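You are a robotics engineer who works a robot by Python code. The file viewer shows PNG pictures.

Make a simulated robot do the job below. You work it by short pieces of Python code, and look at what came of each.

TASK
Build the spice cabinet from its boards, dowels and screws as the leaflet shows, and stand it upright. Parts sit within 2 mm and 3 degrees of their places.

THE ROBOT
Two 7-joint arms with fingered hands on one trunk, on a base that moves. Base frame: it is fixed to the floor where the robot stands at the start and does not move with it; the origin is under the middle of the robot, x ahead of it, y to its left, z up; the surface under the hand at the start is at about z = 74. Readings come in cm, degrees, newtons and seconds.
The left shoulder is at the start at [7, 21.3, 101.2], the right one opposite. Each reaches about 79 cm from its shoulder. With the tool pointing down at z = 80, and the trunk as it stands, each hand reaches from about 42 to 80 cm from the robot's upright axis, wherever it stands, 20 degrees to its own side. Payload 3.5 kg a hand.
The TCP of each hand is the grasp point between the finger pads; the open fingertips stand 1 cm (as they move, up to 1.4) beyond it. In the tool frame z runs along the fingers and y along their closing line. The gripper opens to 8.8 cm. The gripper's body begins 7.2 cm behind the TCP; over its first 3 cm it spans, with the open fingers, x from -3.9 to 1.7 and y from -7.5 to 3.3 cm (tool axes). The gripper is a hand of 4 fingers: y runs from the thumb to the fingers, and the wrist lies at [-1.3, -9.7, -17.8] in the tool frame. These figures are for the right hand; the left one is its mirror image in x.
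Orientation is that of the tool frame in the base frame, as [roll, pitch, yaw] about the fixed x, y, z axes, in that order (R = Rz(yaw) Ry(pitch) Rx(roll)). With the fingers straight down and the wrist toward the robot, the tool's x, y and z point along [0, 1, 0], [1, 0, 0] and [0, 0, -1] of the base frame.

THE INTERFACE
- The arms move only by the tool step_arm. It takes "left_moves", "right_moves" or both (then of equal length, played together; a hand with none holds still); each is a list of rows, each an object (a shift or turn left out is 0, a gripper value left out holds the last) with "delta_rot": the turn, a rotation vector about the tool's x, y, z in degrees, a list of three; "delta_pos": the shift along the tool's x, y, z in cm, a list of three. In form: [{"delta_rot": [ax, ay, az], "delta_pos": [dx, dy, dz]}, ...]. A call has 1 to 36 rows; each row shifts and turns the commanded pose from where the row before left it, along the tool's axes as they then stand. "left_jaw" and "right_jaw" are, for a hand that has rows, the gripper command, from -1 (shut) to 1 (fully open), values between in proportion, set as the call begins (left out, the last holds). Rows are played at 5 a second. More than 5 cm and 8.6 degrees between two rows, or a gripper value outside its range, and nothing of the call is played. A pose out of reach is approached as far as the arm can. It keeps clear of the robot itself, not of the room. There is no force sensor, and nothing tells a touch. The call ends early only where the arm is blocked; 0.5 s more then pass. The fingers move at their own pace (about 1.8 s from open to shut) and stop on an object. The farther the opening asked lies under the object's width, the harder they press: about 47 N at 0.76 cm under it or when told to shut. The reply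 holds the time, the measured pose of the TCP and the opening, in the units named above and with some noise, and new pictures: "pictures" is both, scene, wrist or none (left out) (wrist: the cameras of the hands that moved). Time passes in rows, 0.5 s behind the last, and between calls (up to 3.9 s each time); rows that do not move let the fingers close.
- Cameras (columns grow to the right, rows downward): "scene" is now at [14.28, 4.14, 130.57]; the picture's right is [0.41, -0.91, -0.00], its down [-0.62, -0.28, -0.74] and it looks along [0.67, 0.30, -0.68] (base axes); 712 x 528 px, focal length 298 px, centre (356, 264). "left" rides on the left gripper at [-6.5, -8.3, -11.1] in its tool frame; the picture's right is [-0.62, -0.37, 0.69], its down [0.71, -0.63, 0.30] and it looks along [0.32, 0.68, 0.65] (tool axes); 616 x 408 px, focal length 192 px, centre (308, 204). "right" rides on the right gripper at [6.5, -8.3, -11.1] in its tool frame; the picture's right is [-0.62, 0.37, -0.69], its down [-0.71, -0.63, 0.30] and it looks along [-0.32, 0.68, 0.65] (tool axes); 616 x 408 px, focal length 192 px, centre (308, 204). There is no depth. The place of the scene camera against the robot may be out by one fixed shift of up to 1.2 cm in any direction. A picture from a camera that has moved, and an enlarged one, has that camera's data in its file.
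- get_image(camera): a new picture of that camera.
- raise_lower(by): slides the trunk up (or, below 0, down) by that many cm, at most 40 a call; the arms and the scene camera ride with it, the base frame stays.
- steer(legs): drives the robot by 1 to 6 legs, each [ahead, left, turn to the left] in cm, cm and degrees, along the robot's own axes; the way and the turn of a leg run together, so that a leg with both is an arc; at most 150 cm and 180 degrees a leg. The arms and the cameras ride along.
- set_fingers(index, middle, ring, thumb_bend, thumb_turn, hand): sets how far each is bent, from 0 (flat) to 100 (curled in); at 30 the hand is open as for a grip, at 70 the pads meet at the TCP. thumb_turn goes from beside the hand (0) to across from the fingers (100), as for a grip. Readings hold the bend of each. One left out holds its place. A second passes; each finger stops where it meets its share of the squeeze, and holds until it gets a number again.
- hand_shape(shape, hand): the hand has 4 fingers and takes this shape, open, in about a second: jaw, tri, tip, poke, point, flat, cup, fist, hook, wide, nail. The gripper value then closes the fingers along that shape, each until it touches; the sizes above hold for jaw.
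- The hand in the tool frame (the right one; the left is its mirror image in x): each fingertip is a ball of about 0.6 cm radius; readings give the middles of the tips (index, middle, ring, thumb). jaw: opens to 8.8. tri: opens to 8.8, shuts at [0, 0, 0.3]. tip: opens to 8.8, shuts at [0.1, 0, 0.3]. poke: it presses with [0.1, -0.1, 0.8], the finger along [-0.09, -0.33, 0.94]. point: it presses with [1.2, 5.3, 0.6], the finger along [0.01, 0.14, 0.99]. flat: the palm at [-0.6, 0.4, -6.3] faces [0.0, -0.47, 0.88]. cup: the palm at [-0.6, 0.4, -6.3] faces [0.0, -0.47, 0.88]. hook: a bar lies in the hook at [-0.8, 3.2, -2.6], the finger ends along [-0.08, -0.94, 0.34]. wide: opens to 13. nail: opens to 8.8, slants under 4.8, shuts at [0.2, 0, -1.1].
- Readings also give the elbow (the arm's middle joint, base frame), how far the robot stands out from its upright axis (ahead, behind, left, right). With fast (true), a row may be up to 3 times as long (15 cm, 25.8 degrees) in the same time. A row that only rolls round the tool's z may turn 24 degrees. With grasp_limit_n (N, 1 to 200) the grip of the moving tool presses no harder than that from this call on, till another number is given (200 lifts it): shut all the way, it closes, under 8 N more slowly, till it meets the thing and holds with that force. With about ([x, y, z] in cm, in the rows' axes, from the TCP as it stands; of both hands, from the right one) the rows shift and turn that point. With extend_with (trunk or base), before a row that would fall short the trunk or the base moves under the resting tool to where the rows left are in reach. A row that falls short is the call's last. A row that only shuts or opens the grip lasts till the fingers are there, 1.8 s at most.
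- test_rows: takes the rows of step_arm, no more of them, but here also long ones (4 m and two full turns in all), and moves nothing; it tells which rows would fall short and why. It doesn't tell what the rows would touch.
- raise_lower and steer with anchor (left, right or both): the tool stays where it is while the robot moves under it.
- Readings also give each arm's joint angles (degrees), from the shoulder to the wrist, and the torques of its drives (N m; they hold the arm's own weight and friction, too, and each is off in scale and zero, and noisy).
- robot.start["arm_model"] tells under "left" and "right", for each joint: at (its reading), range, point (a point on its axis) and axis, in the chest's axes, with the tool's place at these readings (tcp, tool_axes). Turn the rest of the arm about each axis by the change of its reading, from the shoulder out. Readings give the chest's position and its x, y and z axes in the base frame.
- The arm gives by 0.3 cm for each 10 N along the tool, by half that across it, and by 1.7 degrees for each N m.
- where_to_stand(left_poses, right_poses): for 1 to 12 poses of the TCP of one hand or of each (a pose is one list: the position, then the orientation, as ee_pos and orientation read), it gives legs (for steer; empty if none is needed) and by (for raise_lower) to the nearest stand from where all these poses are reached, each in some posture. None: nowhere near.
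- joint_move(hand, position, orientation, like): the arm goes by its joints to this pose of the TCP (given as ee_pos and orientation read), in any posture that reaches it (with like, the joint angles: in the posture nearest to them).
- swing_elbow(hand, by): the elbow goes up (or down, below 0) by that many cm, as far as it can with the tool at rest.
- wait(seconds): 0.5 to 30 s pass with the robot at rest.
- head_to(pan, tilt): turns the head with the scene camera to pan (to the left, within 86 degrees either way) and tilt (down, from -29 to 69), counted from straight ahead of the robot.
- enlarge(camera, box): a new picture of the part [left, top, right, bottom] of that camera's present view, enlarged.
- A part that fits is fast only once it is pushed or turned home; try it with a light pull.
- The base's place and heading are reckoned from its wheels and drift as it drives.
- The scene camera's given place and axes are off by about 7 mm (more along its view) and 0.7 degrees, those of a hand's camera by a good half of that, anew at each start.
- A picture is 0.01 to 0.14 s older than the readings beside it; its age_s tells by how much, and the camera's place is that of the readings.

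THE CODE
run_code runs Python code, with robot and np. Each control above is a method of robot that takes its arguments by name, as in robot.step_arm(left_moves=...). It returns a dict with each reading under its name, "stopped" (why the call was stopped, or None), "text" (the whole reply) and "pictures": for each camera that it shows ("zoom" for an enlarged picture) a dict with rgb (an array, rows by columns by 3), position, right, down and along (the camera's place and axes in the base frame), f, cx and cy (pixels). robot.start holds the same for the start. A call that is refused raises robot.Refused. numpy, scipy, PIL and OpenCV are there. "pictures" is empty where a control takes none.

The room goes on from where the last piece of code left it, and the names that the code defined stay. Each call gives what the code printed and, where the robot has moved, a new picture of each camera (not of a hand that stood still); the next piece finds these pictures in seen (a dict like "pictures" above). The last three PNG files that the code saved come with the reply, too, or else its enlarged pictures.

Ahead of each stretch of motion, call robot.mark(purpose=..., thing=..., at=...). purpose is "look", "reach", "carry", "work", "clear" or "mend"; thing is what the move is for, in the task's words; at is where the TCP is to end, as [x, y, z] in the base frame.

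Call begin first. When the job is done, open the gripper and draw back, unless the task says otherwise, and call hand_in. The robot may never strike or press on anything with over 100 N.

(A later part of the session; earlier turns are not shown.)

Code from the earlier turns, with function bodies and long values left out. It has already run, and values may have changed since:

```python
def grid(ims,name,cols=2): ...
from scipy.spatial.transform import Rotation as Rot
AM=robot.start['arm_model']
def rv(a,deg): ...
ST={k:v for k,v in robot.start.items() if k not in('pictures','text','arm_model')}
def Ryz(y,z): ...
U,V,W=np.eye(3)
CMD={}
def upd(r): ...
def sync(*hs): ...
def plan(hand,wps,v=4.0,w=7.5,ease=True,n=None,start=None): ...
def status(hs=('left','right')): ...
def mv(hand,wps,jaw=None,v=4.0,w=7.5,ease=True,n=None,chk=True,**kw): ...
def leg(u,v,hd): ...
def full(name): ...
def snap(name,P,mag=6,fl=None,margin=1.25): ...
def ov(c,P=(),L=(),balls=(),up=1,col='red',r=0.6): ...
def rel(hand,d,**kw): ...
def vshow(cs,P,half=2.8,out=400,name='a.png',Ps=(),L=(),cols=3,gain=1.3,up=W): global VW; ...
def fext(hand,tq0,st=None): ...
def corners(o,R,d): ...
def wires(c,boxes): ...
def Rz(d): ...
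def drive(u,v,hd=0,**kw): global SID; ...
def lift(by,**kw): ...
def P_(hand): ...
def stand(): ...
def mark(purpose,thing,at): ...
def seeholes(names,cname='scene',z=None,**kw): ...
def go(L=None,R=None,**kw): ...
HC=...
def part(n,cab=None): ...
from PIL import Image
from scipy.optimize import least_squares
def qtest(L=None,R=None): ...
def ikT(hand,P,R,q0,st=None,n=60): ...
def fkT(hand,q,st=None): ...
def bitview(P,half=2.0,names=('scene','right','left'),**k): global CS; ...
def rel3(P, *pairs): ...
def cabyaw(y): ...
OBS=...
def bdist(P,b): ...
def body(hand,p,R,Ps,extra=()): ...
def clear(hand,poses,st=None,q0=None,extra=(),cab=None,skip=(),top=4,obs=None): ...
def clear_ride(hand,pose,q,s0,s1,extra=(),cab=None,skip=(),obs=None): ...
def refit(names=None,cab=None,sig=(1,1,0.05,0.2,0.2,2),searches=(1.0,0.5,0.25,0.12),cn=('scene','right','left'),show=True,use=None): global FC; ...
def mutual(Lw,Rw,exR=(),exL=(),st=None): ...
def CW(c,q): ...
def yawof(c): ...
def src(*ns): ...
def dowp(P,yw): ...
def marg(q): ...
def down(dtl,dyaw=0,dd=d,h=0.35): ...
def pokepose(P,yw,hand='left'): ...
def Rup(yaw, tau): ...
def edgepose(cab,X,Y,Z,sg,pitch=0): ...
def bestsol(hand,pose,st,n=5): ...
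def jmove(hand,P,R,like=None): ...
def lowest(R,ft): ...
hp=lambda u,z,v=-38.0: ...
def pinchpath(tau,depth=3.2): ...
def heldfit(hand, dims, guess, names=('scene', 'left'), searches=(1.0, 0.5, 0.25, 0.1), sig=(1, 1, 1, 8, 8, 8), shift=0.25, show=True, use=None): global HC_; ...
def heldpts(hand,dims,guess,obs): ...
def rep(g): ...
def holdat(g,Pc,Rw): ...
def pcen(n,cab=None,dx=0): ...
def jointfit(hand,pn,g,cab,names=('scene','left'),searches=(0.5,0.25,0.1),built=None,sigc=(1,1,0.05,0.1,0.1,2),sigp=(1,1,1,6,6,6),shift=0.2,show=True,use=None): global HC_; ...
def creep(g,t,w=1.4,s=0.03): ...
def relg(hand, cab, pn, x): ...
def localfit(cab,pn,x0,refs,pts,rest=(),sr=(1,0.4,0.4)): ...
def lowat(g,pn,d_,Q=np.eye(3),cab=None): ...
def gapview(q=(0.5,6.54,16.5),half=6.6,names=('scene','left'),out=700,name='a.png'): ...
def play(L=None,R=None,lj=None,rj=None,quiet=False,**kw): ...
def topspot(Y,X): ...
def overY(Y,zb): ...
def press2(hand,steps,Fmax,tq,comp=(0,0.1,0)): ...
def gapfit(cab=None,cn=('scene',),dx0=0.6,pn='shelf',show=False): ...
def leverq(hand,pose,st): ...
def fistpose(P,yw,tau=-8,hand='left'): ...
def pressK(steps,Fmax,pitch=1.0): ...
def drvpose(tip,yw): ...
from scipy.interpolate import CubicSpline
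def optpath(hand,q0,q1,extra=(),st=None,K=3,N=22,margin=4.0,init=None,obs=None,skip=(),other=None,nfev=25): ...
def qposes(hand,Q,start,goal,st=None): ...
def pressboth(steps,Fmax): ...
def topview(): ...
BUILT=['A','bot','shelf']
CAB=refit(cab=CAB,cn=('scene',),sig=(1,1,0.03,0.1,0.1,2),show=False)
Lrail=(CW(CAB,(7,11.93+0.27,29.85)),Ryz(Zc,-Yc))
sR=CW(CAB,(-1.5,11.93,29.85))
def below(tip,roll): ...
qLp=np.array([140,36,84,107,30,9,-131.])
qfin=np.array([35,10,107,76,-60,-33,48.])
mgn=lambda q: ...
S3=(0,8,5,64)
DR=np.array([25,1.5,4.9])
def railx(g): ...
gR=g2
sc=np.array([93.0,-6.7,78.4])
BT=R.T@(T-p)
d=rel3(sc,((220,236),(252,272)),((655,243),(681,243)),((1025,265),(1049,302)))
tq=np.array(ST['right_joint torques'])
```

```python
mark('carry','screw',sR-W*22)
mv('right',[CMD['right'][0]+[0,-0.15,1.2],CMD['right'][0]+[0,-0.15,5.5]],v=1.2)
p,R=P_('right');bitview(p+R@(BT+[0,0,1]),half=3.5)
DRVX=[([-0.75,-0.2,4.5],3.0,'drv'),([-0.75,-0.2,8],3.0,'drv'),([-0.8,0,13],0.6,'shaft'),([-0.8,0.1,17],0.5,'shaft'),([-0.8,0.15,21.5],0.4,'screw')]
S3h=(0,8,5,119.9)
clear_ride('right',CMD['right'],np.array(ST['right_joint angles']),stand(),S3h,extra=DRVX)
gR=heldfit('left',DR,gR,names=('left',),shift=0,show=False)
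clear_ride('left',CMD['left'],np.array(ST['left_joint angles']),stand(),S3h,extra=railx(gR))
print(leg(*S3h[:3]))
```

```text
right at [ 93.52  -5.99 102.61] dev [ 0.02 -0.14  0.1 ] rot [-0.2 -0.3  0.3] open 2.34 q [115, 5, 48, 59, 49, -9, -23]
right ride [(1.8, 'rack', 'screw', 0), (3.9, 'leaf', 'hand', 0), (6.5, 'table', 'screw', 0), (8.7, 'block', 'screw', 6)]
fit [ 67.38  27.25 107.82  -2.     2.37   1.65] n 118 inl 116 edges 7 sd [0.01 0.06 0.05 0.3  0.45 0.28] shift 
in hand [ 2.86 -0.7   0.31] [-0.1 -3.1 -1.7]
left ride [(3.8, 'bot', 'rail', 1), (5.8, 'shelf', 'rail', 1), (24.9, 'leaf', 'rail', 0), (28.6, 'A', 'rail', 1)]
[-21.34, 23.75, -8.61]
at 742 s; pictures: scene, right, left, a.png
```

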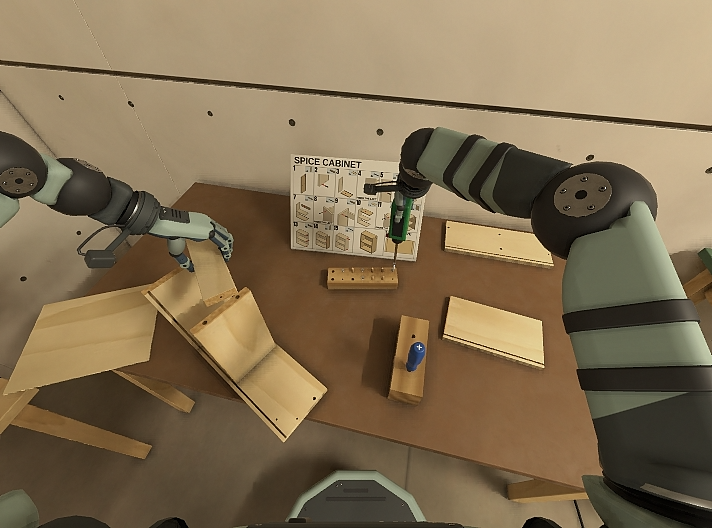

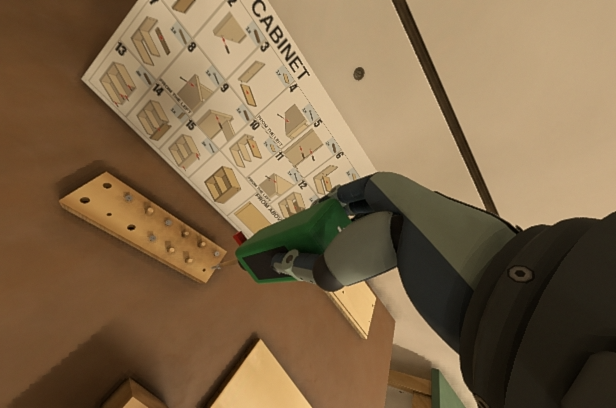

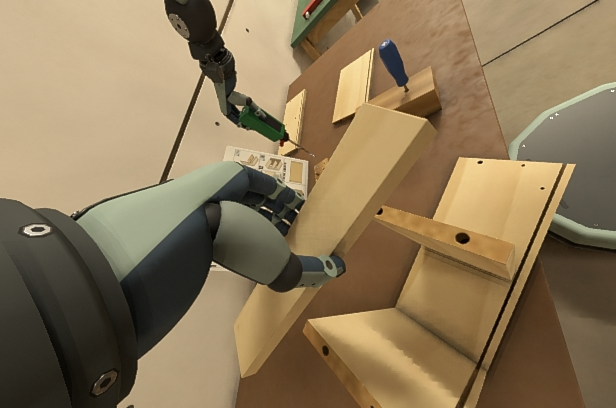

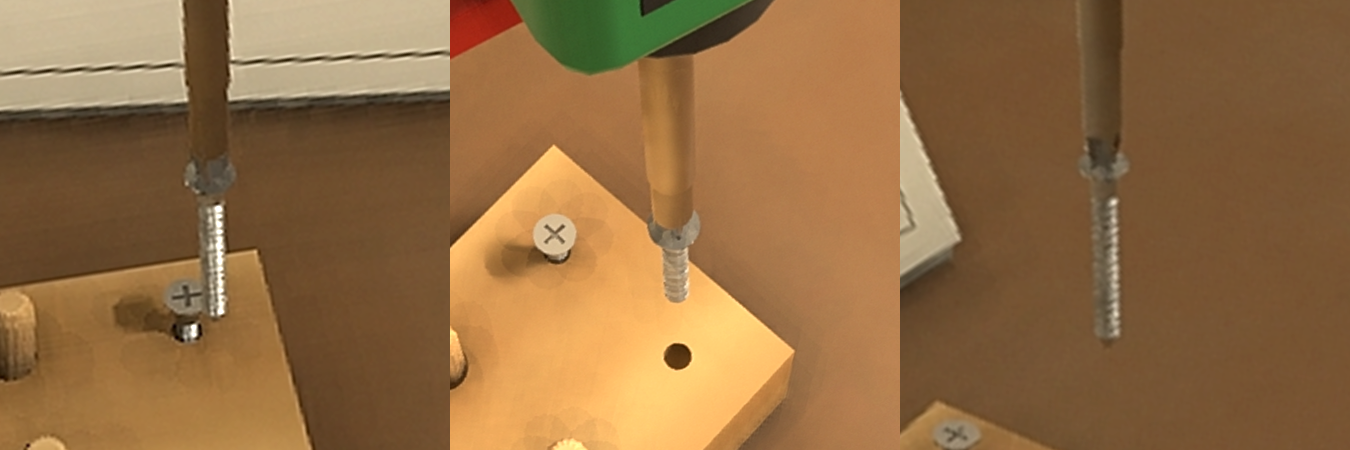

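```python
def optpath(hand,q0,q1,extra=(),st=None,K=3,N=22,margin=4.0,init=None,obs=None,skip=(),other=None,nfev=25,gx=0):
    st=st or stand();ob=dict(OBS);ob.update({n:part(n,CAB) for n in BUILT});ob.update(obs or {});ob={k:v for k,v in ob.items() if k not in skip and k!='bench'}
    rg=np.array(AM[hand]['range']);ts=np.linspace(0,1,K+2);tt=np.linspace(0,1,N);ax=np.array(st[:2])
    wgt=np.minimum(1,np.minimum(tt,1-tt)*8)
    def traj(x): return CubicSpline(ts,np.vstack([q0,x.reshape(K,7),q1]),bc_type='natural')(tt)
    def res(x):
        Q=traj(x);Ps=[];pos=[];Rs=[]
        for q in Q:
            p,R,J=fkT(hand,q,st);P,r,n=body(hand,p,R,J,extra);Ps.append(P);pos.append(p);Rs.append(R)
        Ps=np.array(Ps);out=[np.array(Rs)[:,2,0]*gx]
        d=np.min([bdist(Ps,b) for b in ob.values()],axis=0)-r
        out.append((np.maximum(margin*wgt[:,None]-d,0)*1.5).ravel())
        sel=np.array([k not in('upper','elbow') for k in n]);rad=np.linalg.norm(Ps[:,sel,:2]-ax,axis=2)-r[sel]
        out.append((np.maximum(24-rad,0)*0.7).ravel())
        if other is not None: out.append(np.maximum(4-(np.linalg.norm(Ps[:,:,None]-other[0][None,None],axis=3)-r[None,:,None]-other[1]).min(2),0).ravel()*1.5)
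        mg=np.minimum(Q-rg[:,0],rg[:,1]-Q);out.append((np.maximum(14-mg,0)*0.4*wgt[:,None]).ravel())
        out.append(np.diff(np.array(pos),axis=0).ravel()*0.25);Rs=Rot.from_matrix(Rs);out.append(np.degrees((Rs[1:]*Rs[:-1].inv()).as_rotvec()).ravel()*0.14);out.append(np.diff(Q,axis=0).ravel()*0.04)
        return np.concatenate(out)
    x0=np.array([q0*(1-t)+q1*t for t in ts[1:-1]]) if init is None else np.array(init,float)
    so=least_squares(res,x0.ravel(),diff_step=None,x_scale=10,max_nfev=nfev);print('cost %.1f'%so.cost,so.x.reshape(K,7).round().astype(int).tolist());return traj(so.x)
def showQ(hand,Q,st=None,step=2):
    for q in Q[::step]:
        p,R,J=fkT(hand,q,st);print(p.round(0),'x',R[:,0].round(2),'z',R[:,2].round(2),'el',J[3].round(0),q.round().astype(int).tolist())
qr0=np.array(ST['right_joint angles'])
gRp=(np.array([42.,1.,49.4+55.9]),Ryz(Rz(50)@U,W));qr1,e=ikT('right',*gRp,qfin,S3h);print(qr1.round(),e)
Q=optpath('right',qr0,qr1,DRVX,st=S3h,gx=3.0)
showQ('right',Q,S3h)
```

```text
[ 17.  32. 110.  95. -63. -48.  52.] 5.255905772274735e-07
cost 26.2 [[114, 11, 48, 60, 56, -44, 6], [93, 42, 70, 78, 33, -52, 39], [44, 54, 98, 94, -19, -45, 57]]
[ 69.   3. 103.] x [0.01 1.   0.  ] z [-0.01  0.   -1.  ] el [ 36. -11. 131.] [115, 5, 48, 59, 49, -9, -23]
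[ 64.   3. 102.] x [0.2  0.98 0.09] z [-0.25  0.14 -0.96] el [ 36. -11. 131.] [115, 5, 46, 58, 54, -24, -13]
[ 60.   3. 101.] x [0.43 0.89 0.14] z [-0.43  0.33 -0.84] el [ 37. -12. 131.] [115, 7, 46, 59, 57, -37, -2]
[ 57.   3. 100.] x [0.65 0.74 0.16] z [-0.51  0.58 -0.64] el [ 37. -15. 129.] [112, 14, 49, 62, 55, -47, 11]
[ 54.   4. 100.] x [0.81 0.56 0.15] z [-0.48  0.8  -0.35] el [ 37. -21. 126.] [107, 26, 57, 68, 49, -51, 24]
[ 53.   4. 100.] x [0.92 0.38 0.14] z [-0.38  0.93 -0.03] el [ 35. -27. 122.] [96, 39, 67, 76, 37, -52, 37]
[ 51.   4. 100.] x [0.97 0.19 0.14] z [-0.22  0.93  0.29] el [ 32. -31. 116.] [80, 49, 79, 84, 20, -50, 47]
[ 50.   4. 100.] x [ 0.99 -0.01  0.12] z [-0.06  0.83  0.56] el [ 28. -33. 110.] [60, 54, 90, 90, -1, -47, 54]
[ 48.   3. 101.] x [ 0.97 -0.2   0.1 ] z [0.05 0.63 0.77] el [ 25. -33. 106.] [42, 53, 99, 94, -21, -45, 57]
[ 46.   2. 103.] x [ 0.93 -0.37  0.09] z [0.07 0.39 0.92] el [ 22. -31. 101.] [30, 47, 105, 96, -39, -45, 57]
[ 44.   2. 105.] x [ 0.84 -0.55  0.04] z [0.03 0.12 0.99] el [ 20. -28.  97.] [21, 37, 109, 95, -55, -47, 54]
at 742 s; pictures: none, as the robot has not moved
```

```python
ql0=np.array(ST['left_joint angles'])
def railpose(g,dz=0,d=(0,0,0),cab=None): return lowat(g,'rail',np.array(d,float)+[dz,0,0],cab=cab)
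gLp=railpose(gR,4+55.9);print(gLp[0],gLp[1].round(2))
ql1,e=ikT('left',*gLp,qLp,S3h);print(ql1.round(),e)
QL=optpath('left',ql0,ql1,railx(gR),st=S3h,K=2)
showQ('left',QL,S3h,3)
def mutq(QL,QR,exL,exR,st):
    best=(99,)
    for i in range(max(len(QL),len(QR))):
        a=fkT('left',QL[min(i,len(QL)-1)],st);b=fkT('right',QR[min(i,len(QR)-1)],st)
        Pa,ra,na=body('left',*a,exL);Pb,rb,nb=body('right',*b,exR)
        d=np.linalg.norm(Pa[:,None]-Pb[None],axis=2)-ra[:,None]-rb[None];j=np.unravel_index(d.argmin(),d.shape)
        if d[j]<best[0]: best=(round(float(d[j]),1),na[j[0]],nb[j[1]],i)
    print('mutual',best)
mutq(QL,Q,railx(gR),DRVX,S3h);mutq(QL[::2].tolist()+[QL[-1]],Q,railx(gR),DRVX,S3h)
clear_ride('left',gLp,ql1,S3h,S3,extra=railx(gR));clear_ride('right',gRp,qr1,S3h,S3,extra=DRVX)
```

```text
[ 49.94  11.55 145.2 ] [[-0.16 -0.41  0.9 ]
 [-0.05 -0.91 -0.42]
 [ 0.99 -0.11  0.12]]
[ 142.   43.   72.  103.    1.  -13. -148.] 3.722768665702963e-05
cost 9.1 [[129, 62, 81, 110, 50, -24, -114], [139, 56, 78, 112, 27, -16, -128]]
[ 45.  38. 109.] x [0.87 0.5  0.  ] z [ 0.  0. -1.] el [ 17.  56. 127.] [116, 63, 81, 98, 67, -30, -110]
[ 47.  35. 114.] x [0.89 0.38 0.23] z [ 0.25  0.01 -0.97] el [ 17.  56. 128.] [122, 63, 82, 104, 60, -27, -111]
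[ 48.  31. 119.] x [0.85 0.27 0.45] z [ 0.47 -0.02 -0.88] el [ 16.  56. 130.] [128, 63, 82, 109, 52, -25, -113]
[ 49.  27. 124.] x [0.74 0.16 0.66] z [ 0.67 -0.07 -0.74] el [ 16.  55. 131.] [133, 61, 81, 112, 44, -21, -117]
[ 49.  23. 130.] x [0.56 0.07 0.82] z [ 0.82 -0.15 -0.55] el [ 16.  54. 133.] [137, 58, 79, 113, 34, -18, -123]
[ 50.  19. 135.] x [0.35 0.   0.94] z [ 0.91 -0.24 -0.34] el [ 16.  53. 134.] [139, 54, 77, 111, 24, -15, -130]
[ 50.  15. 140.] x [ 0.1  -0.04  0.99] z [ 0.94 -0.33 -0.11] el [ 17.  51. 136.] [141, 49, 75, 107, 12, -14, -139]
[ 50.  12. 145.] x [-0.16 -0.05  0.99] z [ 0.9  -0.42  0.12] el [ 19.  49. 138.] [142, 43, 72, 103, 1, -13, -148]
mutual (8.2, 'rail', 'screw', 18)
mutual (11.4, 'rail', 'screw', 19)
left ride [(3.5, 'A', 'rail', 13), (5.8, 'table', 'rail', 13), (8.1, 'shelf', 'cam', 13), (19.0, 'bot', 'cam', 13)]
right ride [(4.8, 'A', 'hand', 6), (7.7, 'table', 'hand', 7), (16.3, 'block', 'cam', 4), (19.8, 'blue', 'cam', 3)]
at 742 s; pictures: none, as the robot has not moved
```

```python
mark('carry','rail and screw',Lrail[0])
drive(*S3[:3]);upd(robot.head_to(pan=5,tilt=45));status()
print(ST['left_fingertips'],ST['right_fingertips'])
cab=refit(cn=('scene',),sig=(2,2,0.05,0.1,0.1,3),searches=(1.5,0.8,0.4,0.2,0.1))
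```

```text
stand [  0.13   7.72   5.01 119.81] None
left at [ 45.76  38.35 108.04] dev [0.14 0.45 0.04] rot [-0.1  0.2 -0.1] open 3.65 q [116, 63, 81, 98, 67, -30, -110]
right at [ 68.84   3.83 102.67] dev [-0.06  0.32  0.16] rot [-0.1  0.   0.2] open 2.32 q [115, 5, 48, 58, 49, -9, -23]
[[-0.53, 2.59, 0.31], [1.06, 2.55, 0.38], [2.39, 2.54, 0.03], [-0.04, -3.0, 0.21]] [[0.56, 2.07, 0.33], [-0.83, 1.99, 0.25], [-2.3, 1.9, -0.12], [0.09, -2.64, 0.27]]
fit [72.73 34.5  75.72  0.02 -0.01  0.15] n 561 inl 381 edges 23 sd [0.02 0.01 0.03 0.04 0.05 0.05] shift 
yaw -24.62
at 746 s; pictures: scene, right, left, a.png
```

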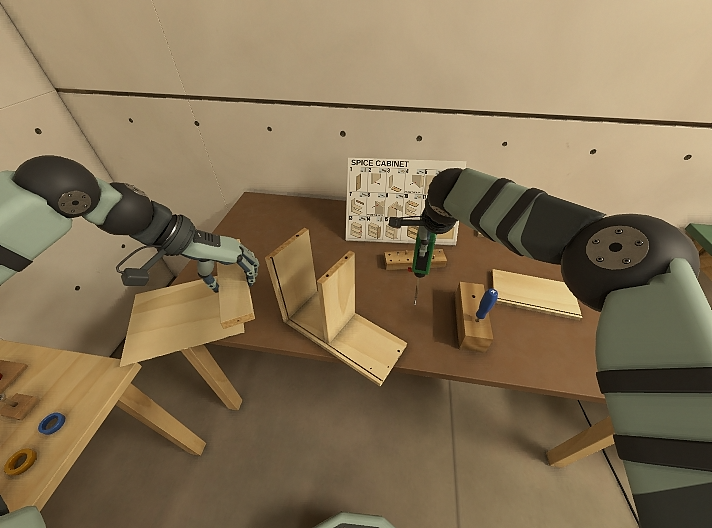

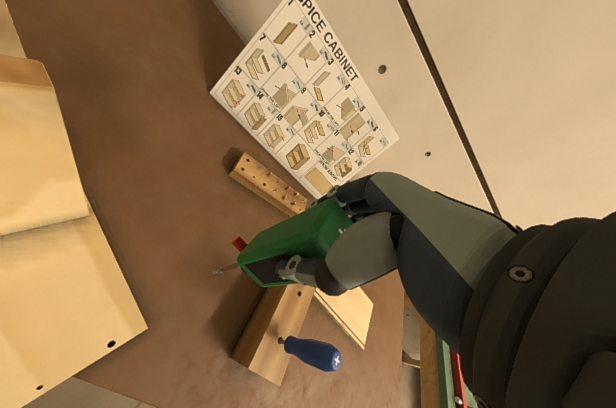

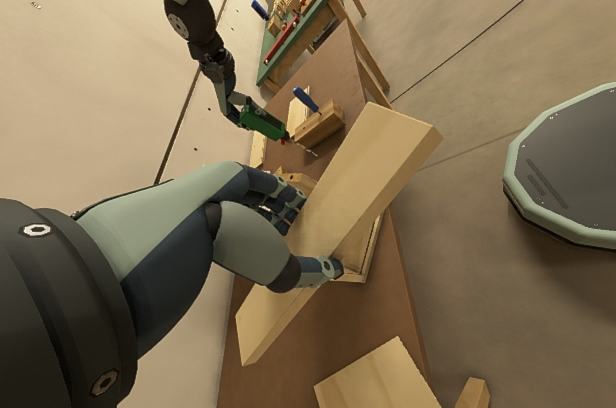

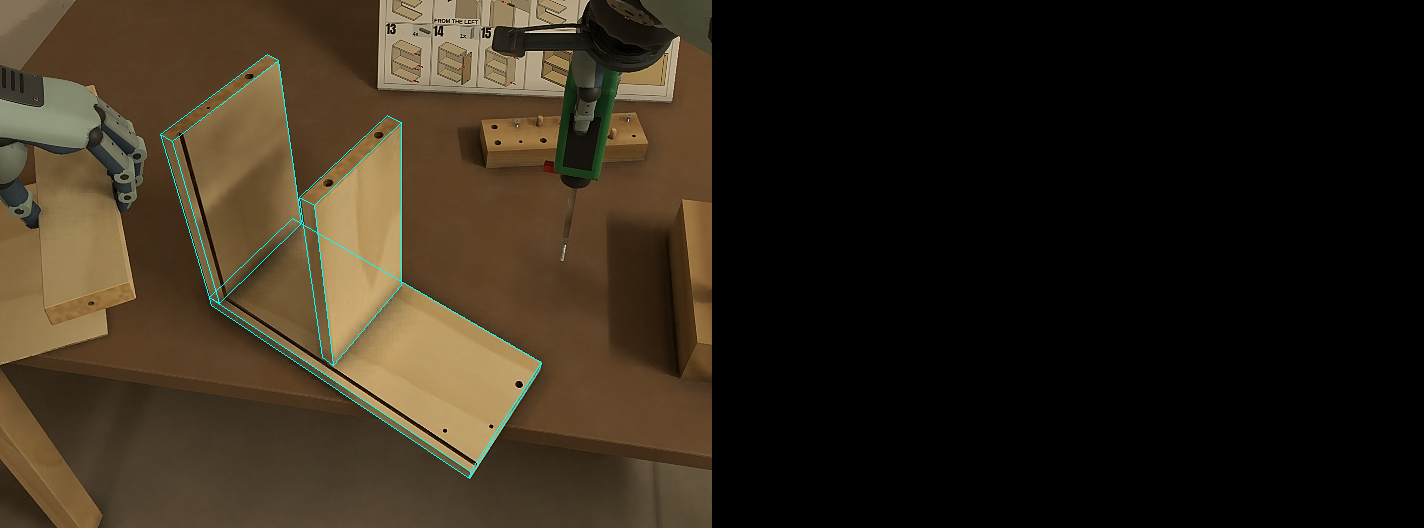

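```python
CAB=(cab[0]*[1,1,0]+[0,0,75.66],cabyaw(yawof(cab)));Xc,Yc,Zc=CAB[1].T
PT={k:CW(CAB,v) for k,v in HC.items()}
hs=seeholes(['A_sR','A_sT','A_dT'],'scene')
for k,v in hs.items(): print(k,CAB[1].T@(v-CAB[0]))
gR=heldfit('left',DR,gR,names=('left','scene'),show=False)
p,R=P_('left');c=p+R@gR[0];Rw=R@gR[1];e=c-Rw[:,0]*12.5
c1=snap('scene',np.array([e+Rw[:,2]*3,e-Rw[:,2]*3]));c2=snap('scene',np.array([CW(CAB,(0,8,27)),CW(CAB,(0,14,34))]))
grid([ov(c1,P=[e],L=wires(c1,[(c-Rw@DR/2,Rw,DR)])),ov(c2,P=[PT['A_sR']],L=wires(c2,[part('A')]))],'a.png',2)
```

```text
A_sR [ 0.   11.94 29.82]
A_sT [ 0.    9.   33.27]
A_dT [ 0.    3.5  33.29]
fit [ 47.89  40.24 107.71  -1.17   0.12  -3.09] n 189 inl 177 edges 14 sd [0.09 0.1  0.11 0.31 0.28 0.08] shift [0.04 0.1  0.18 0.29]
in hand [ 2.79 -0.57  0.32] [-0.9 -0.7  3.1]
at 746 s; pictures: a.png
```

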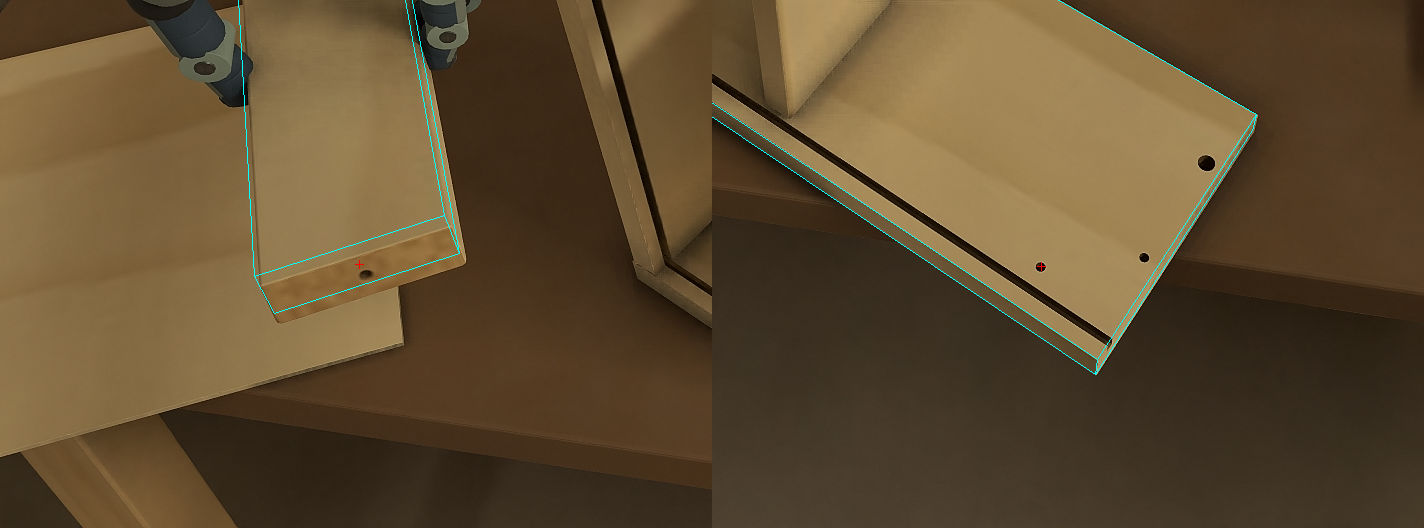

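```python
sync();S3h=stand()
gRp=(np.array([41.5,1.,49.4+55.9]),Ryz(Rz(50)@U,W));qr0=np.array(ST['right_joint angles']);qr1,e=ikT('right',*gRp,qfin)
Q=optpath('right',qr0,qr1,DRVX,gx=3.0,init=[[114,11,48,60,56,-44,6],[93,42,70,78,33,-52,39],[44,54,98,94,-19,-45,57]],nfev=8)
gLp=railpose(gR,4+55.9);ql0=np.array(ST['left_joint angles']);ql1,e=ikT('left',*gLp,qLp)
QL=optpath('left',ql0,ql1,railx(gR),K=2,nfev=8)
Rw=plan('right',qposes('right',Q,CMD['right'],gRp),v=4.0,w=7.0);Lw=plan('left',qposes('left',QL,CMD['left'],gLp),n=int(len(Rw)*0.7))
print(len(Rw),len(Lw));mutual(Lw,Rw,exR=DRVX,exL=railx(gR));clear('right',Rw,extra=DRVX);print(qtest(Lw,Rw))
```

```text
cost 26.2 [[113, 11, 48, 60, 57, -44, 6], [93, 42, 70, 79, 33, -52, 40], [44, 54, 98, 95, -19, -44, 57]]
cost 9.0 [[129, 63, 83, 111, 50, -23, -113], [137, 58, 80, 114, 27, -14, -126]]
32 22
mutual (11.4, 'rail', 'screw', 27)
right ikerr 0.0 [(4.5, 'A', 'screw', 2), (6.0, 'table', 'screw', 1), (8.5, 'blue', 'cam', 20), (9.1, 'shelf', 'shaft', 17)] q [17, 32, 109, 96, -64, -48, 51]
(True, 'every row is in reach ')
at 746 s; pictures: scene
```

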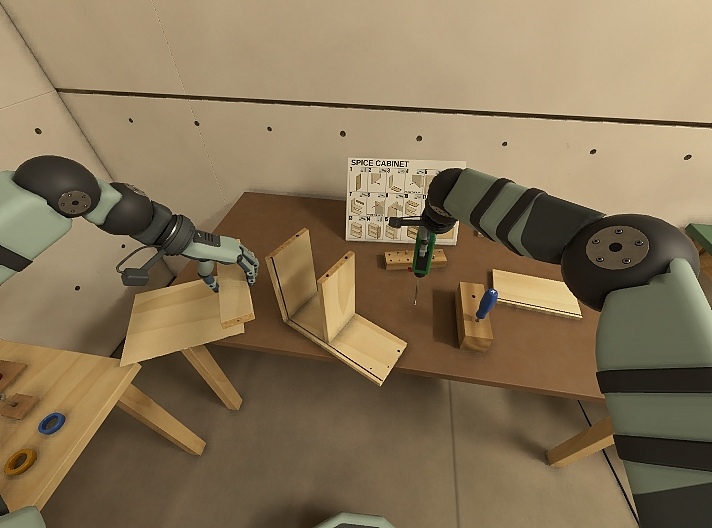

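```python
mark('carry','rail and screw',Lrail[0])
play(L=Lw,R=Rw)
print(ST['left_fingertips'],ST['right_fingertips'])
```

```text
left at [ 49.11  11.82 145.18] dev [-0.24 -0.1  -0.05] rot [-0.1 -0.3  0.2] open 3.03 q [125, 45, 99, 106, 18, -7, -154]
right at [ 41.31   1.02 105.31] dev [-0.19  0.02  0.01] rot [-0.2  0.1  0.1] open 2.4 q [5, 30, 129, 100, -40, -54, 41]
[[-0.55, 2.51, 0.31], [0.8, 2.66, 0.26], [2.3, 2.61, 0.02], [-0.04, -3.0, 0.21]] [[0.43, 2.07, 0.35], [-0.94, 2.15, 0.29], [-2.4, 2.14, 0.01], [-0.37, -2.72, 0.21]]
at 753 s; pictures: scene, right, left
```

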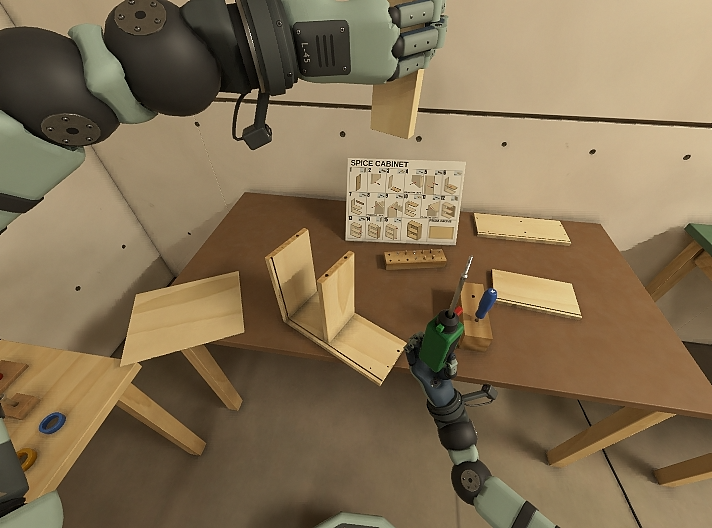

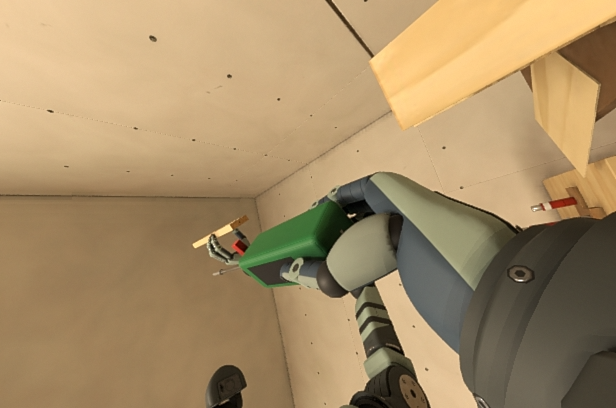

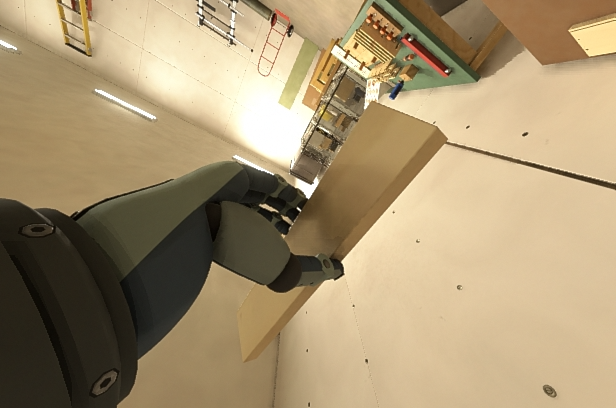

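```python
gR=heldfit('left',DR,gR,names=('left','scene'),show=False)
clear_ride('left',CMD['left'],np.array(ST['left_joint angles']),stand(),S3,extra=railx(gR));clear_ride('right',CMD['right'],np.array(ST['right_joint angles']),stand(),S3,extra=DRVX)
lift(-36);lift(64.3-stand()[3]);upd(robot.head_to(pan=0,tilt=22));status()
print(ST['left_fingertips'],ST['right_fingertips'])
```

```text
fit [ 49.28  12.04 148.2    0.83  -0.03   0.86] n 133 inl 116 edges 11 sd [0.16 0.09 0.1  0.4  0.33 0.64] shift [ 0.09 -0.05  0.47 -0.24]
in hand [ 2.96 -0.44  0.5 ] [ 0.7 -0.3  0.9]
left ride [(3.8, 'A', 'rail', 13), (6.3, 'table', 'rail', 13), (8.5, 'shelf', 'cam', 9), (19.4, 'bot', 'cam', 9)]
right ride [(5.0, 'A', 'hand', 6), (8.2, 'table', 'hand', 6), (16.8, 'block', 'cam', 3), (20.3, 'blue', 'cam', 2)]
stand [ 0.13  7.72  5.01 84.03] None
stand [ 0.13  7.72  5.01 64.13] None
left at [49.01 11.81 89.51] dev [-0.34 -0.11 -0.07] rot [-0.1 -0.3  0.2] open 3.02 q [124, 45, 100, 106, 18, -7, -155]
right at [41.36  1.1  49.54] dev [-0.14  0.1  -0.11] rot [-0.2  0.1  0.1] open 2.44 q [5, 29, 128, 100, -41, -54, 42]
[[-0.49, 2.62, 0.3], [0.88, 2.61, 0.27], [2.21, 2.19, -0.03], [-0.04, -2.81, 0.28]] [[0.53, 2.02, 0.32], [-0.86, 1.99, 0.28], [-2.32, 1.85, 0.01], [0.14, -2.7, 0.16]]
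at 763 s; pictures: scene, right, left, 2542_zoom.png, 2544_zoom.png
```

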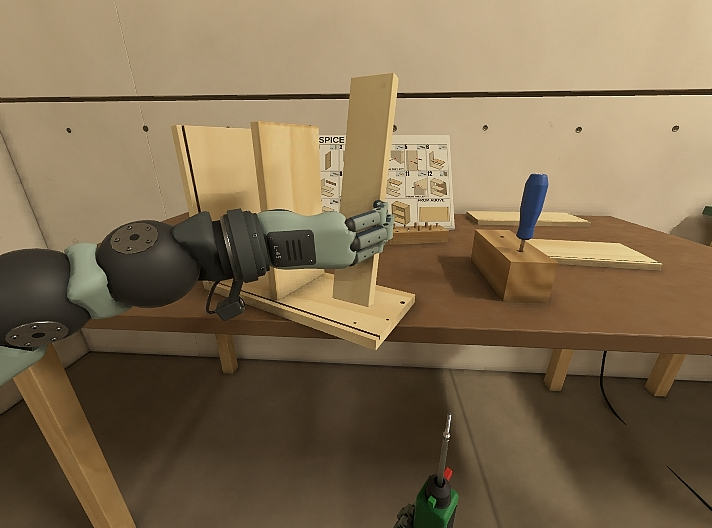

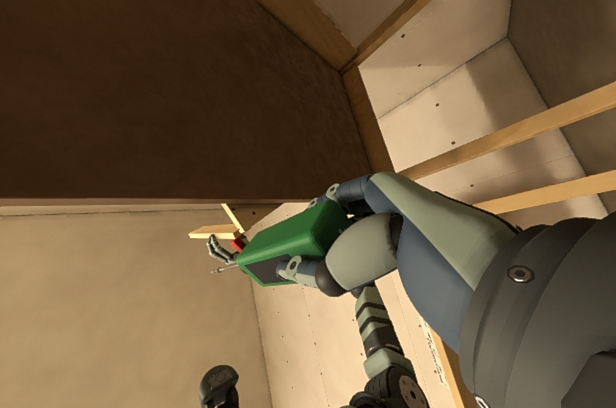

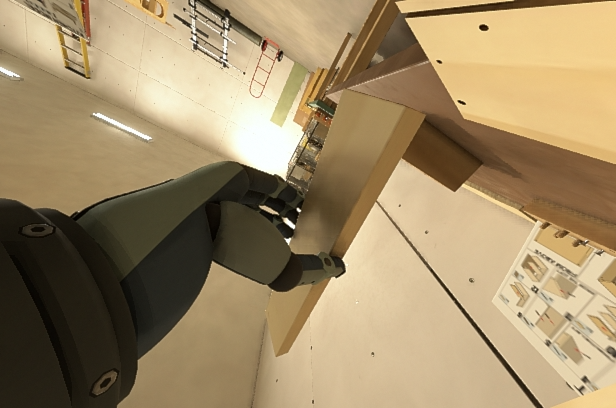

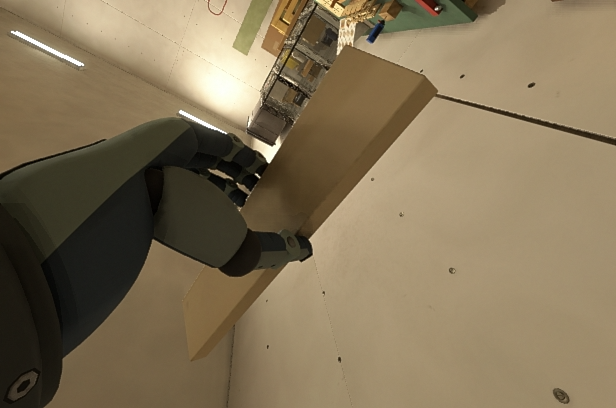

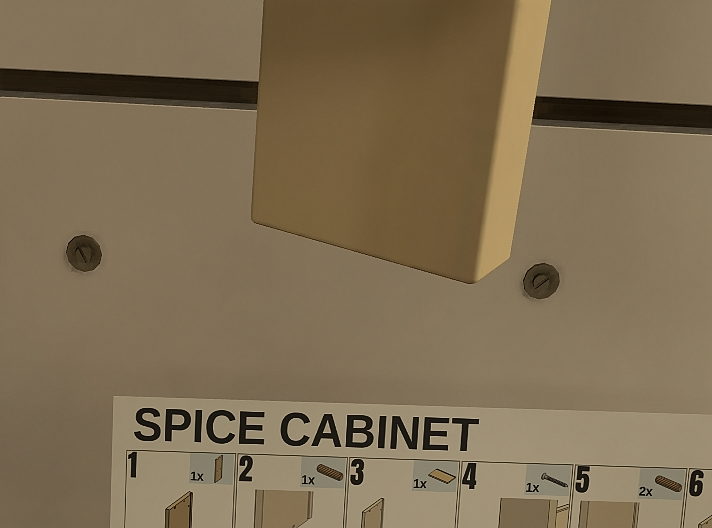

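```python
g0=(gR[0].copy(),rv(W,-9)@gR[1]);g0=(rv(W,-9)@gR[0],g0[1])
g1=heldfit('left',DR,g0,names=('left','scene'),show=False,searches=(1.5,0.8,0.4,0.2,0.1))
g1,cab=jointfit('left','rail',g1,CAB,searches=(0.8,0.4,0.2,0.1),sigc=(1,1,0.5,0.3,0.3,2))
```

```text
fit [ 49.55  12.45  91.85  -3.58   0.77 -11.3 ] n 53 inl 28 edges 8 sd [0.24 0.13 0.17 0.16 0.39 0.76] shift [ 0.05  0.04 -0.18  0.18]
in hand [ 2.23 -0.93  0.57] [-10.6   1.3  -5.2]
fit [72.51 34.34 75.52  0.01  0.22 -0.02 48.87 12.59 91.72 -0.96 -1.13 -4.32] n 480 inl 378 edges 31 sd [0.04 0.05 0.07 0.04 0.09 0.06 0.07 0.04 0.06 0.14 0.29 0.56] shift [ 0.01 -0.15  0.45  0.16]
cab [72.51 34.34 75.52] yaw -24.64 | low end in cab axes [3.88 0.64 2.35] rot [-16.1  11.8   1.2]
at 763 s; pictures: a.png
```

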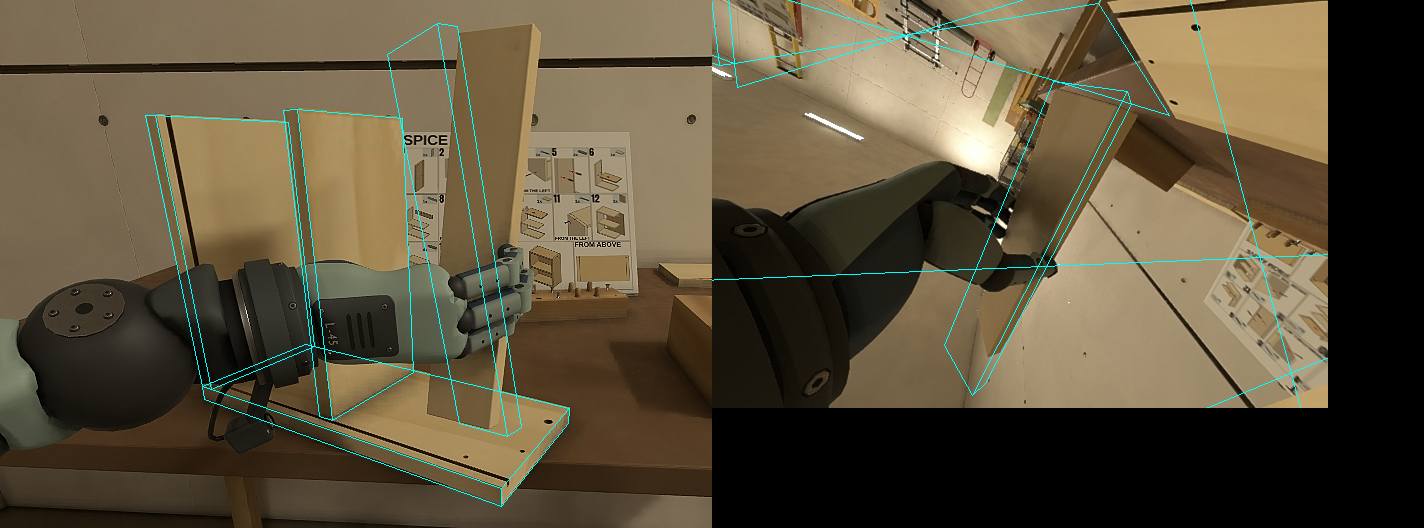

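```python
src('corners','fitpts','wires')
grid([Image.fromarray(c['rgb']) for c in HC_],'a.png',2)
p,R=P_('left');Rw=R@gR[1];c=p+R@gR[0];print(Rw.round(2));print(corners(c-Rw@DR/2,Rw,DR).round(1))
```

```text
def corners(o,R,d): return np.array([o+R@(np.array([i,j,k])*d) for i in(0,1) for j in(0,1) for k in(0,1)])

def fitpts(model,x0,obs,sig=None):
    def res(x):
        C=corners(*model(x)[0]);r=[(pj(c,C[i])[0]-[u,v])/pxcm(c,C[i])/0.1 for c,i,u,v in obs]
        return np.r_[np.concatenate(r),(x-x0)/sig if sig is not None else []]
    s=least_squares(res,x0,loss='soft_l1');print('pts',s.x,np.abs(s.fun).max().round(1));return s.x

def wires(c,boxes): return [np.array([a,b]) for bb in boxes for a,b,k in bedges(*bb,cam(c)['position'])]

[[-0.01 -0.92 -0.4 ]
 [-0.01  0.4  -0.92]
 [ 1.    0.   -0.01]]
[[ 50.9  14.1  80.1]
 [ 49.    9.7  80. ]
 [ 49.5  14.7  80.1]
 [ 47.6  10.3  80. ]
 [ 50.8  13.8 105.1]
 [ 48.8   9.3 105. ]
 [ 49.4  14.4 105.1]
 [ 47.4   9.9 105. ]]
at 763 s; pictures: a.png
```

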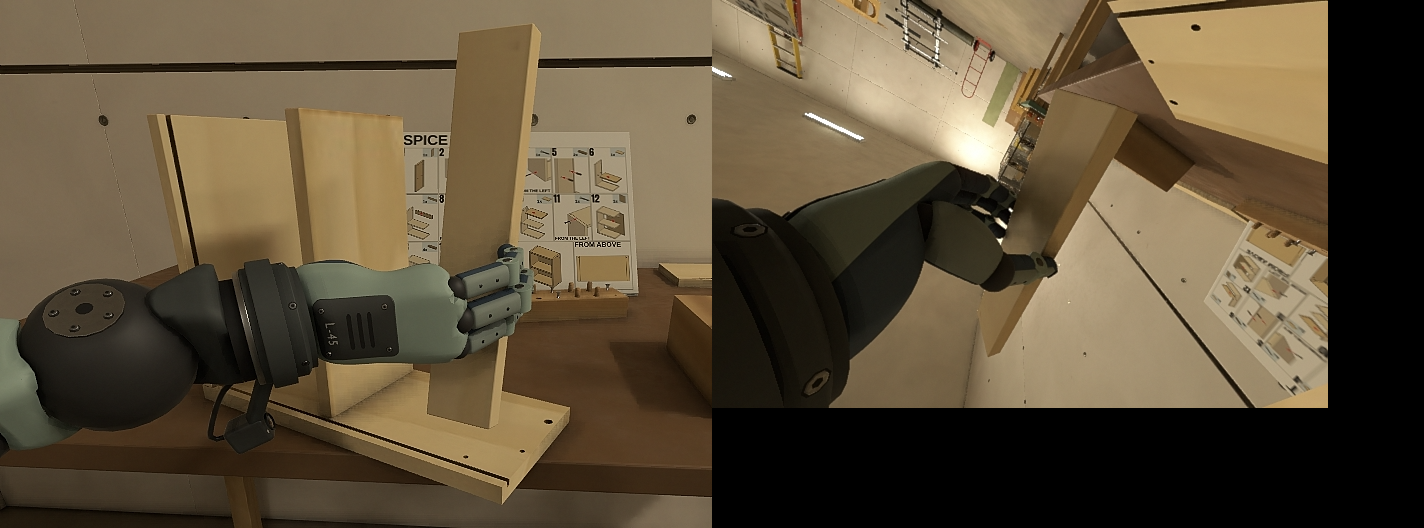

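```python
g1=heldpts('left',DR,gR,[(0,2,427,413),(0,3,491,428),(0,1,498,425),(0,6,459,32),(0,7,531,24),(0,5,541,32),(1,3,1058,90),(1,2,1118,106),(1,0,1137,115),(1,6,990,355),(1,4,1000,350)])
print(g1[0],np.degrees(Rot.from_matrix(g1[1]@gR[1].T).as_rotvec()).round(1))
g1,cab=jointfit('left','rail',g1,cab,searches=(0.4,0.2,0.1),sigc=(1,1,0.5,0.3,0.3,2));print(g1[0],g1[1].round(3))
```

```text
pts [49.94 11.38 92.41  3.32 11.78  1.73] 3.9
[ 2.72 -0.13  1.43] [  1.3 -12.2  -1.4]
fit [72.32 34.86 75.33  0.15  0.18  0.37 49.53 11.65 92.25  0.54  0.4  -1.06] n 651 inl 511 edges 36 sd [0.03 0.06 0.05 0.04 0.08 0.06 0.03 0.04 0.03 0.12 0.12 0.39] shift [ 0.44 -0.3   0.11  0.4 ]
cab [72.32 34.86 75.33] yaw -24.26 | low end in cab axes [4.61 2.1  0.81] rot [  1.3   0.5 -12.3]
[ 2.62 -0.21  0.93] [[ 0.93  0.36  0.06]
 [-0.06 -0.01  1.  ]
 [ 0.36 -0.93  0.02]]
at 763 s; pictures: a.png
```

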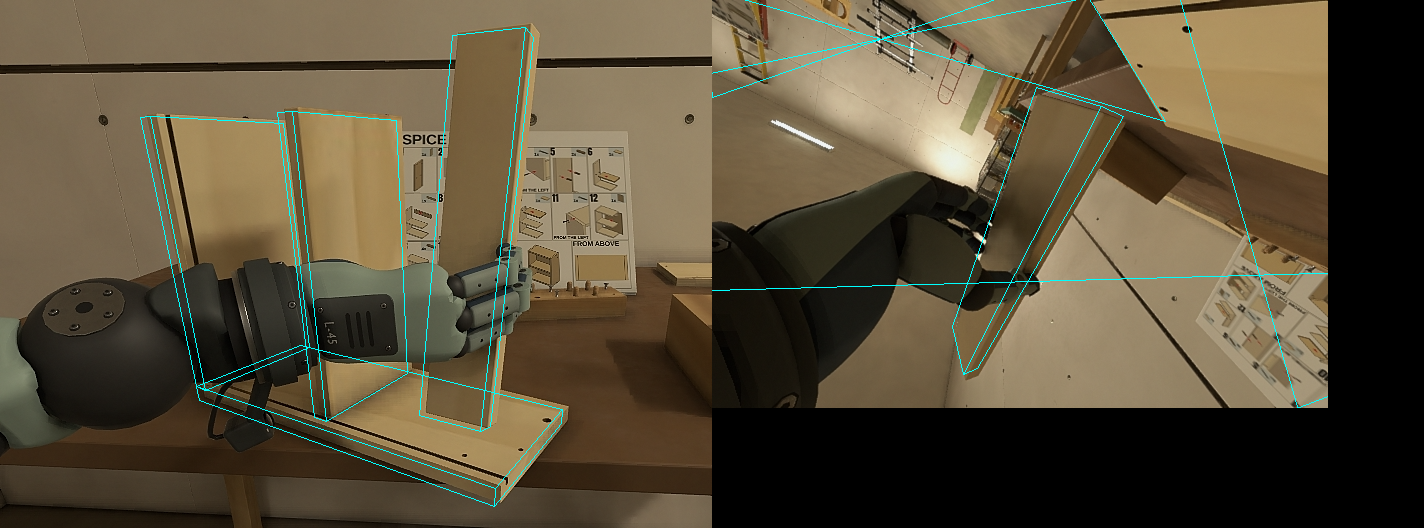

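```python
print(ST['left_bend'])
def off(hand): return P_(hand)[0]-CMD[hand][0]
cabR=cab;gR=g1
tg=railpose(gR,0.9,cab=cabR);tg=(tg[0]-off('left'),tg[1]);print(tg[0],tg[0]-CMD['left'][0])
Lw=plan('left',[tg],v=1.5,w=4);clear('left',Lw,cab=cabR)
mark('carry','rail',tg[0])
go(L=Lw);print(ST['left_fingertips'],ST['left_bend'])
gR,cabR=jointfit('left','rail',gR,cabR,searches=(0.8,0.4,0.2,0.1),sigc=(1,1,0.5,0.3,0.3,2));print(gR[0],gR[1].round(3))
```

```text
[52.0, 52.0, 55.0, 55.0, 99.0]
[49.65 12.56 86.11] [ 0.29  0.65 -3.47]
left ikerr 0.0 [(3.5, 'A', 'cam', 4), (5.4, 'table', 'cam', 4), (5.9, 'shelf', 'cam', 4), (17.8, 'bot', 'cam', 4)] q [136, 48, 64, 113, -19, -1, -163]
left at [49.42 12.5  86.08] dev [-0.23 -0.06 -0.03] rot [ 0.1 -0.1 -0.1] open 3.05 q [113, 50, 97, 114, 1, -2, -172]
[[-0.65, 2.64, 0.33], [0.77, 2.72, 0.39], [2.19, 2.46, 0.05], [0.12, -2.88, 0.15]] [52.0, 52.0, 54.0, 60.0, 100.0]
fit [72.55 34.26 75.43 -0.19 -0.36 -0.46 49.26 12.58 89.08  2.52 -2.42  0.53] n 588 inl 492 edges 35 sd [0.03 0.07 0.04 0.04 0.07 0.06 0.07 0.05 0.03 0.17 0.22 0.59] shift [-0.01 -0.25  0.35  0.11]
cab [72.55 34.26 75.43] yaw -24.73 | low end in cab axes [ 1.14 -0.   -1.16] rot [ 0.9 -3.5  0.8]
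[ 2.86 -0.2   0.89] [[ 0.94  0.34  0.  ]
 [-0.    0.01  1.  ]
 [ 0.34 -0.94  0.01]]
at 765 s; pictures: scene, left, a.png
```

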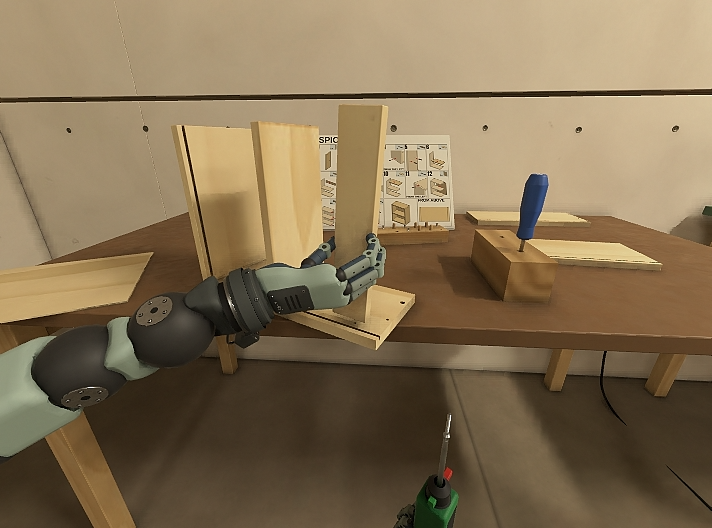

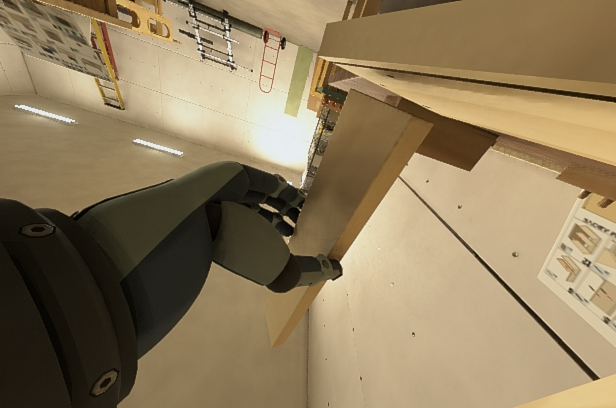

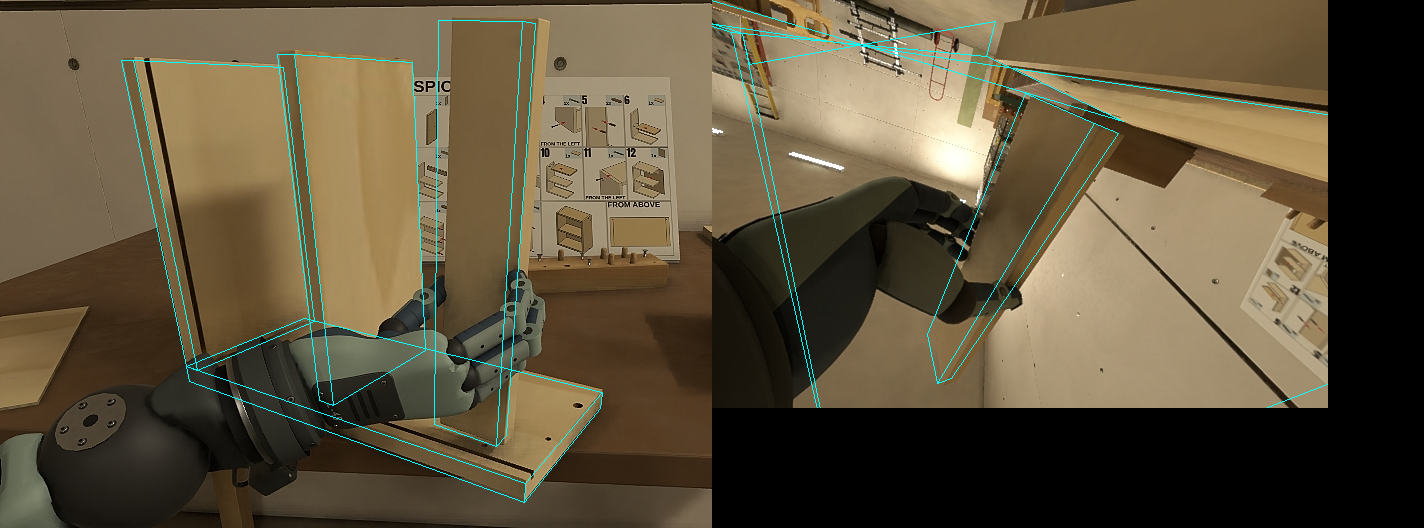

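```python
def railviews(cab=None,top=True,out=470,half=4.2,names=('scene','left')):
    global CS
    cab=cab or cabR;Pl=CW(cab,(0.3,11.93,30.3));Pt=CW(cab,(24.5,11.93,29.85));CS=[];Ps=[]
    for n in names:
        fl=full(n)
        for P in ((Pl,Pt) if top and n=='scene' else (Pl,)):
            CS.append(snap(n,np.array([P-W*half,P+W*half,P+V*half,P-V*half]),fl=fl,margin=1.1));Ps.append(P)
    vshow(CS,Ps,half=half,out=out)
railviews()
```

```text
at 765 s; pictures: a.png
```

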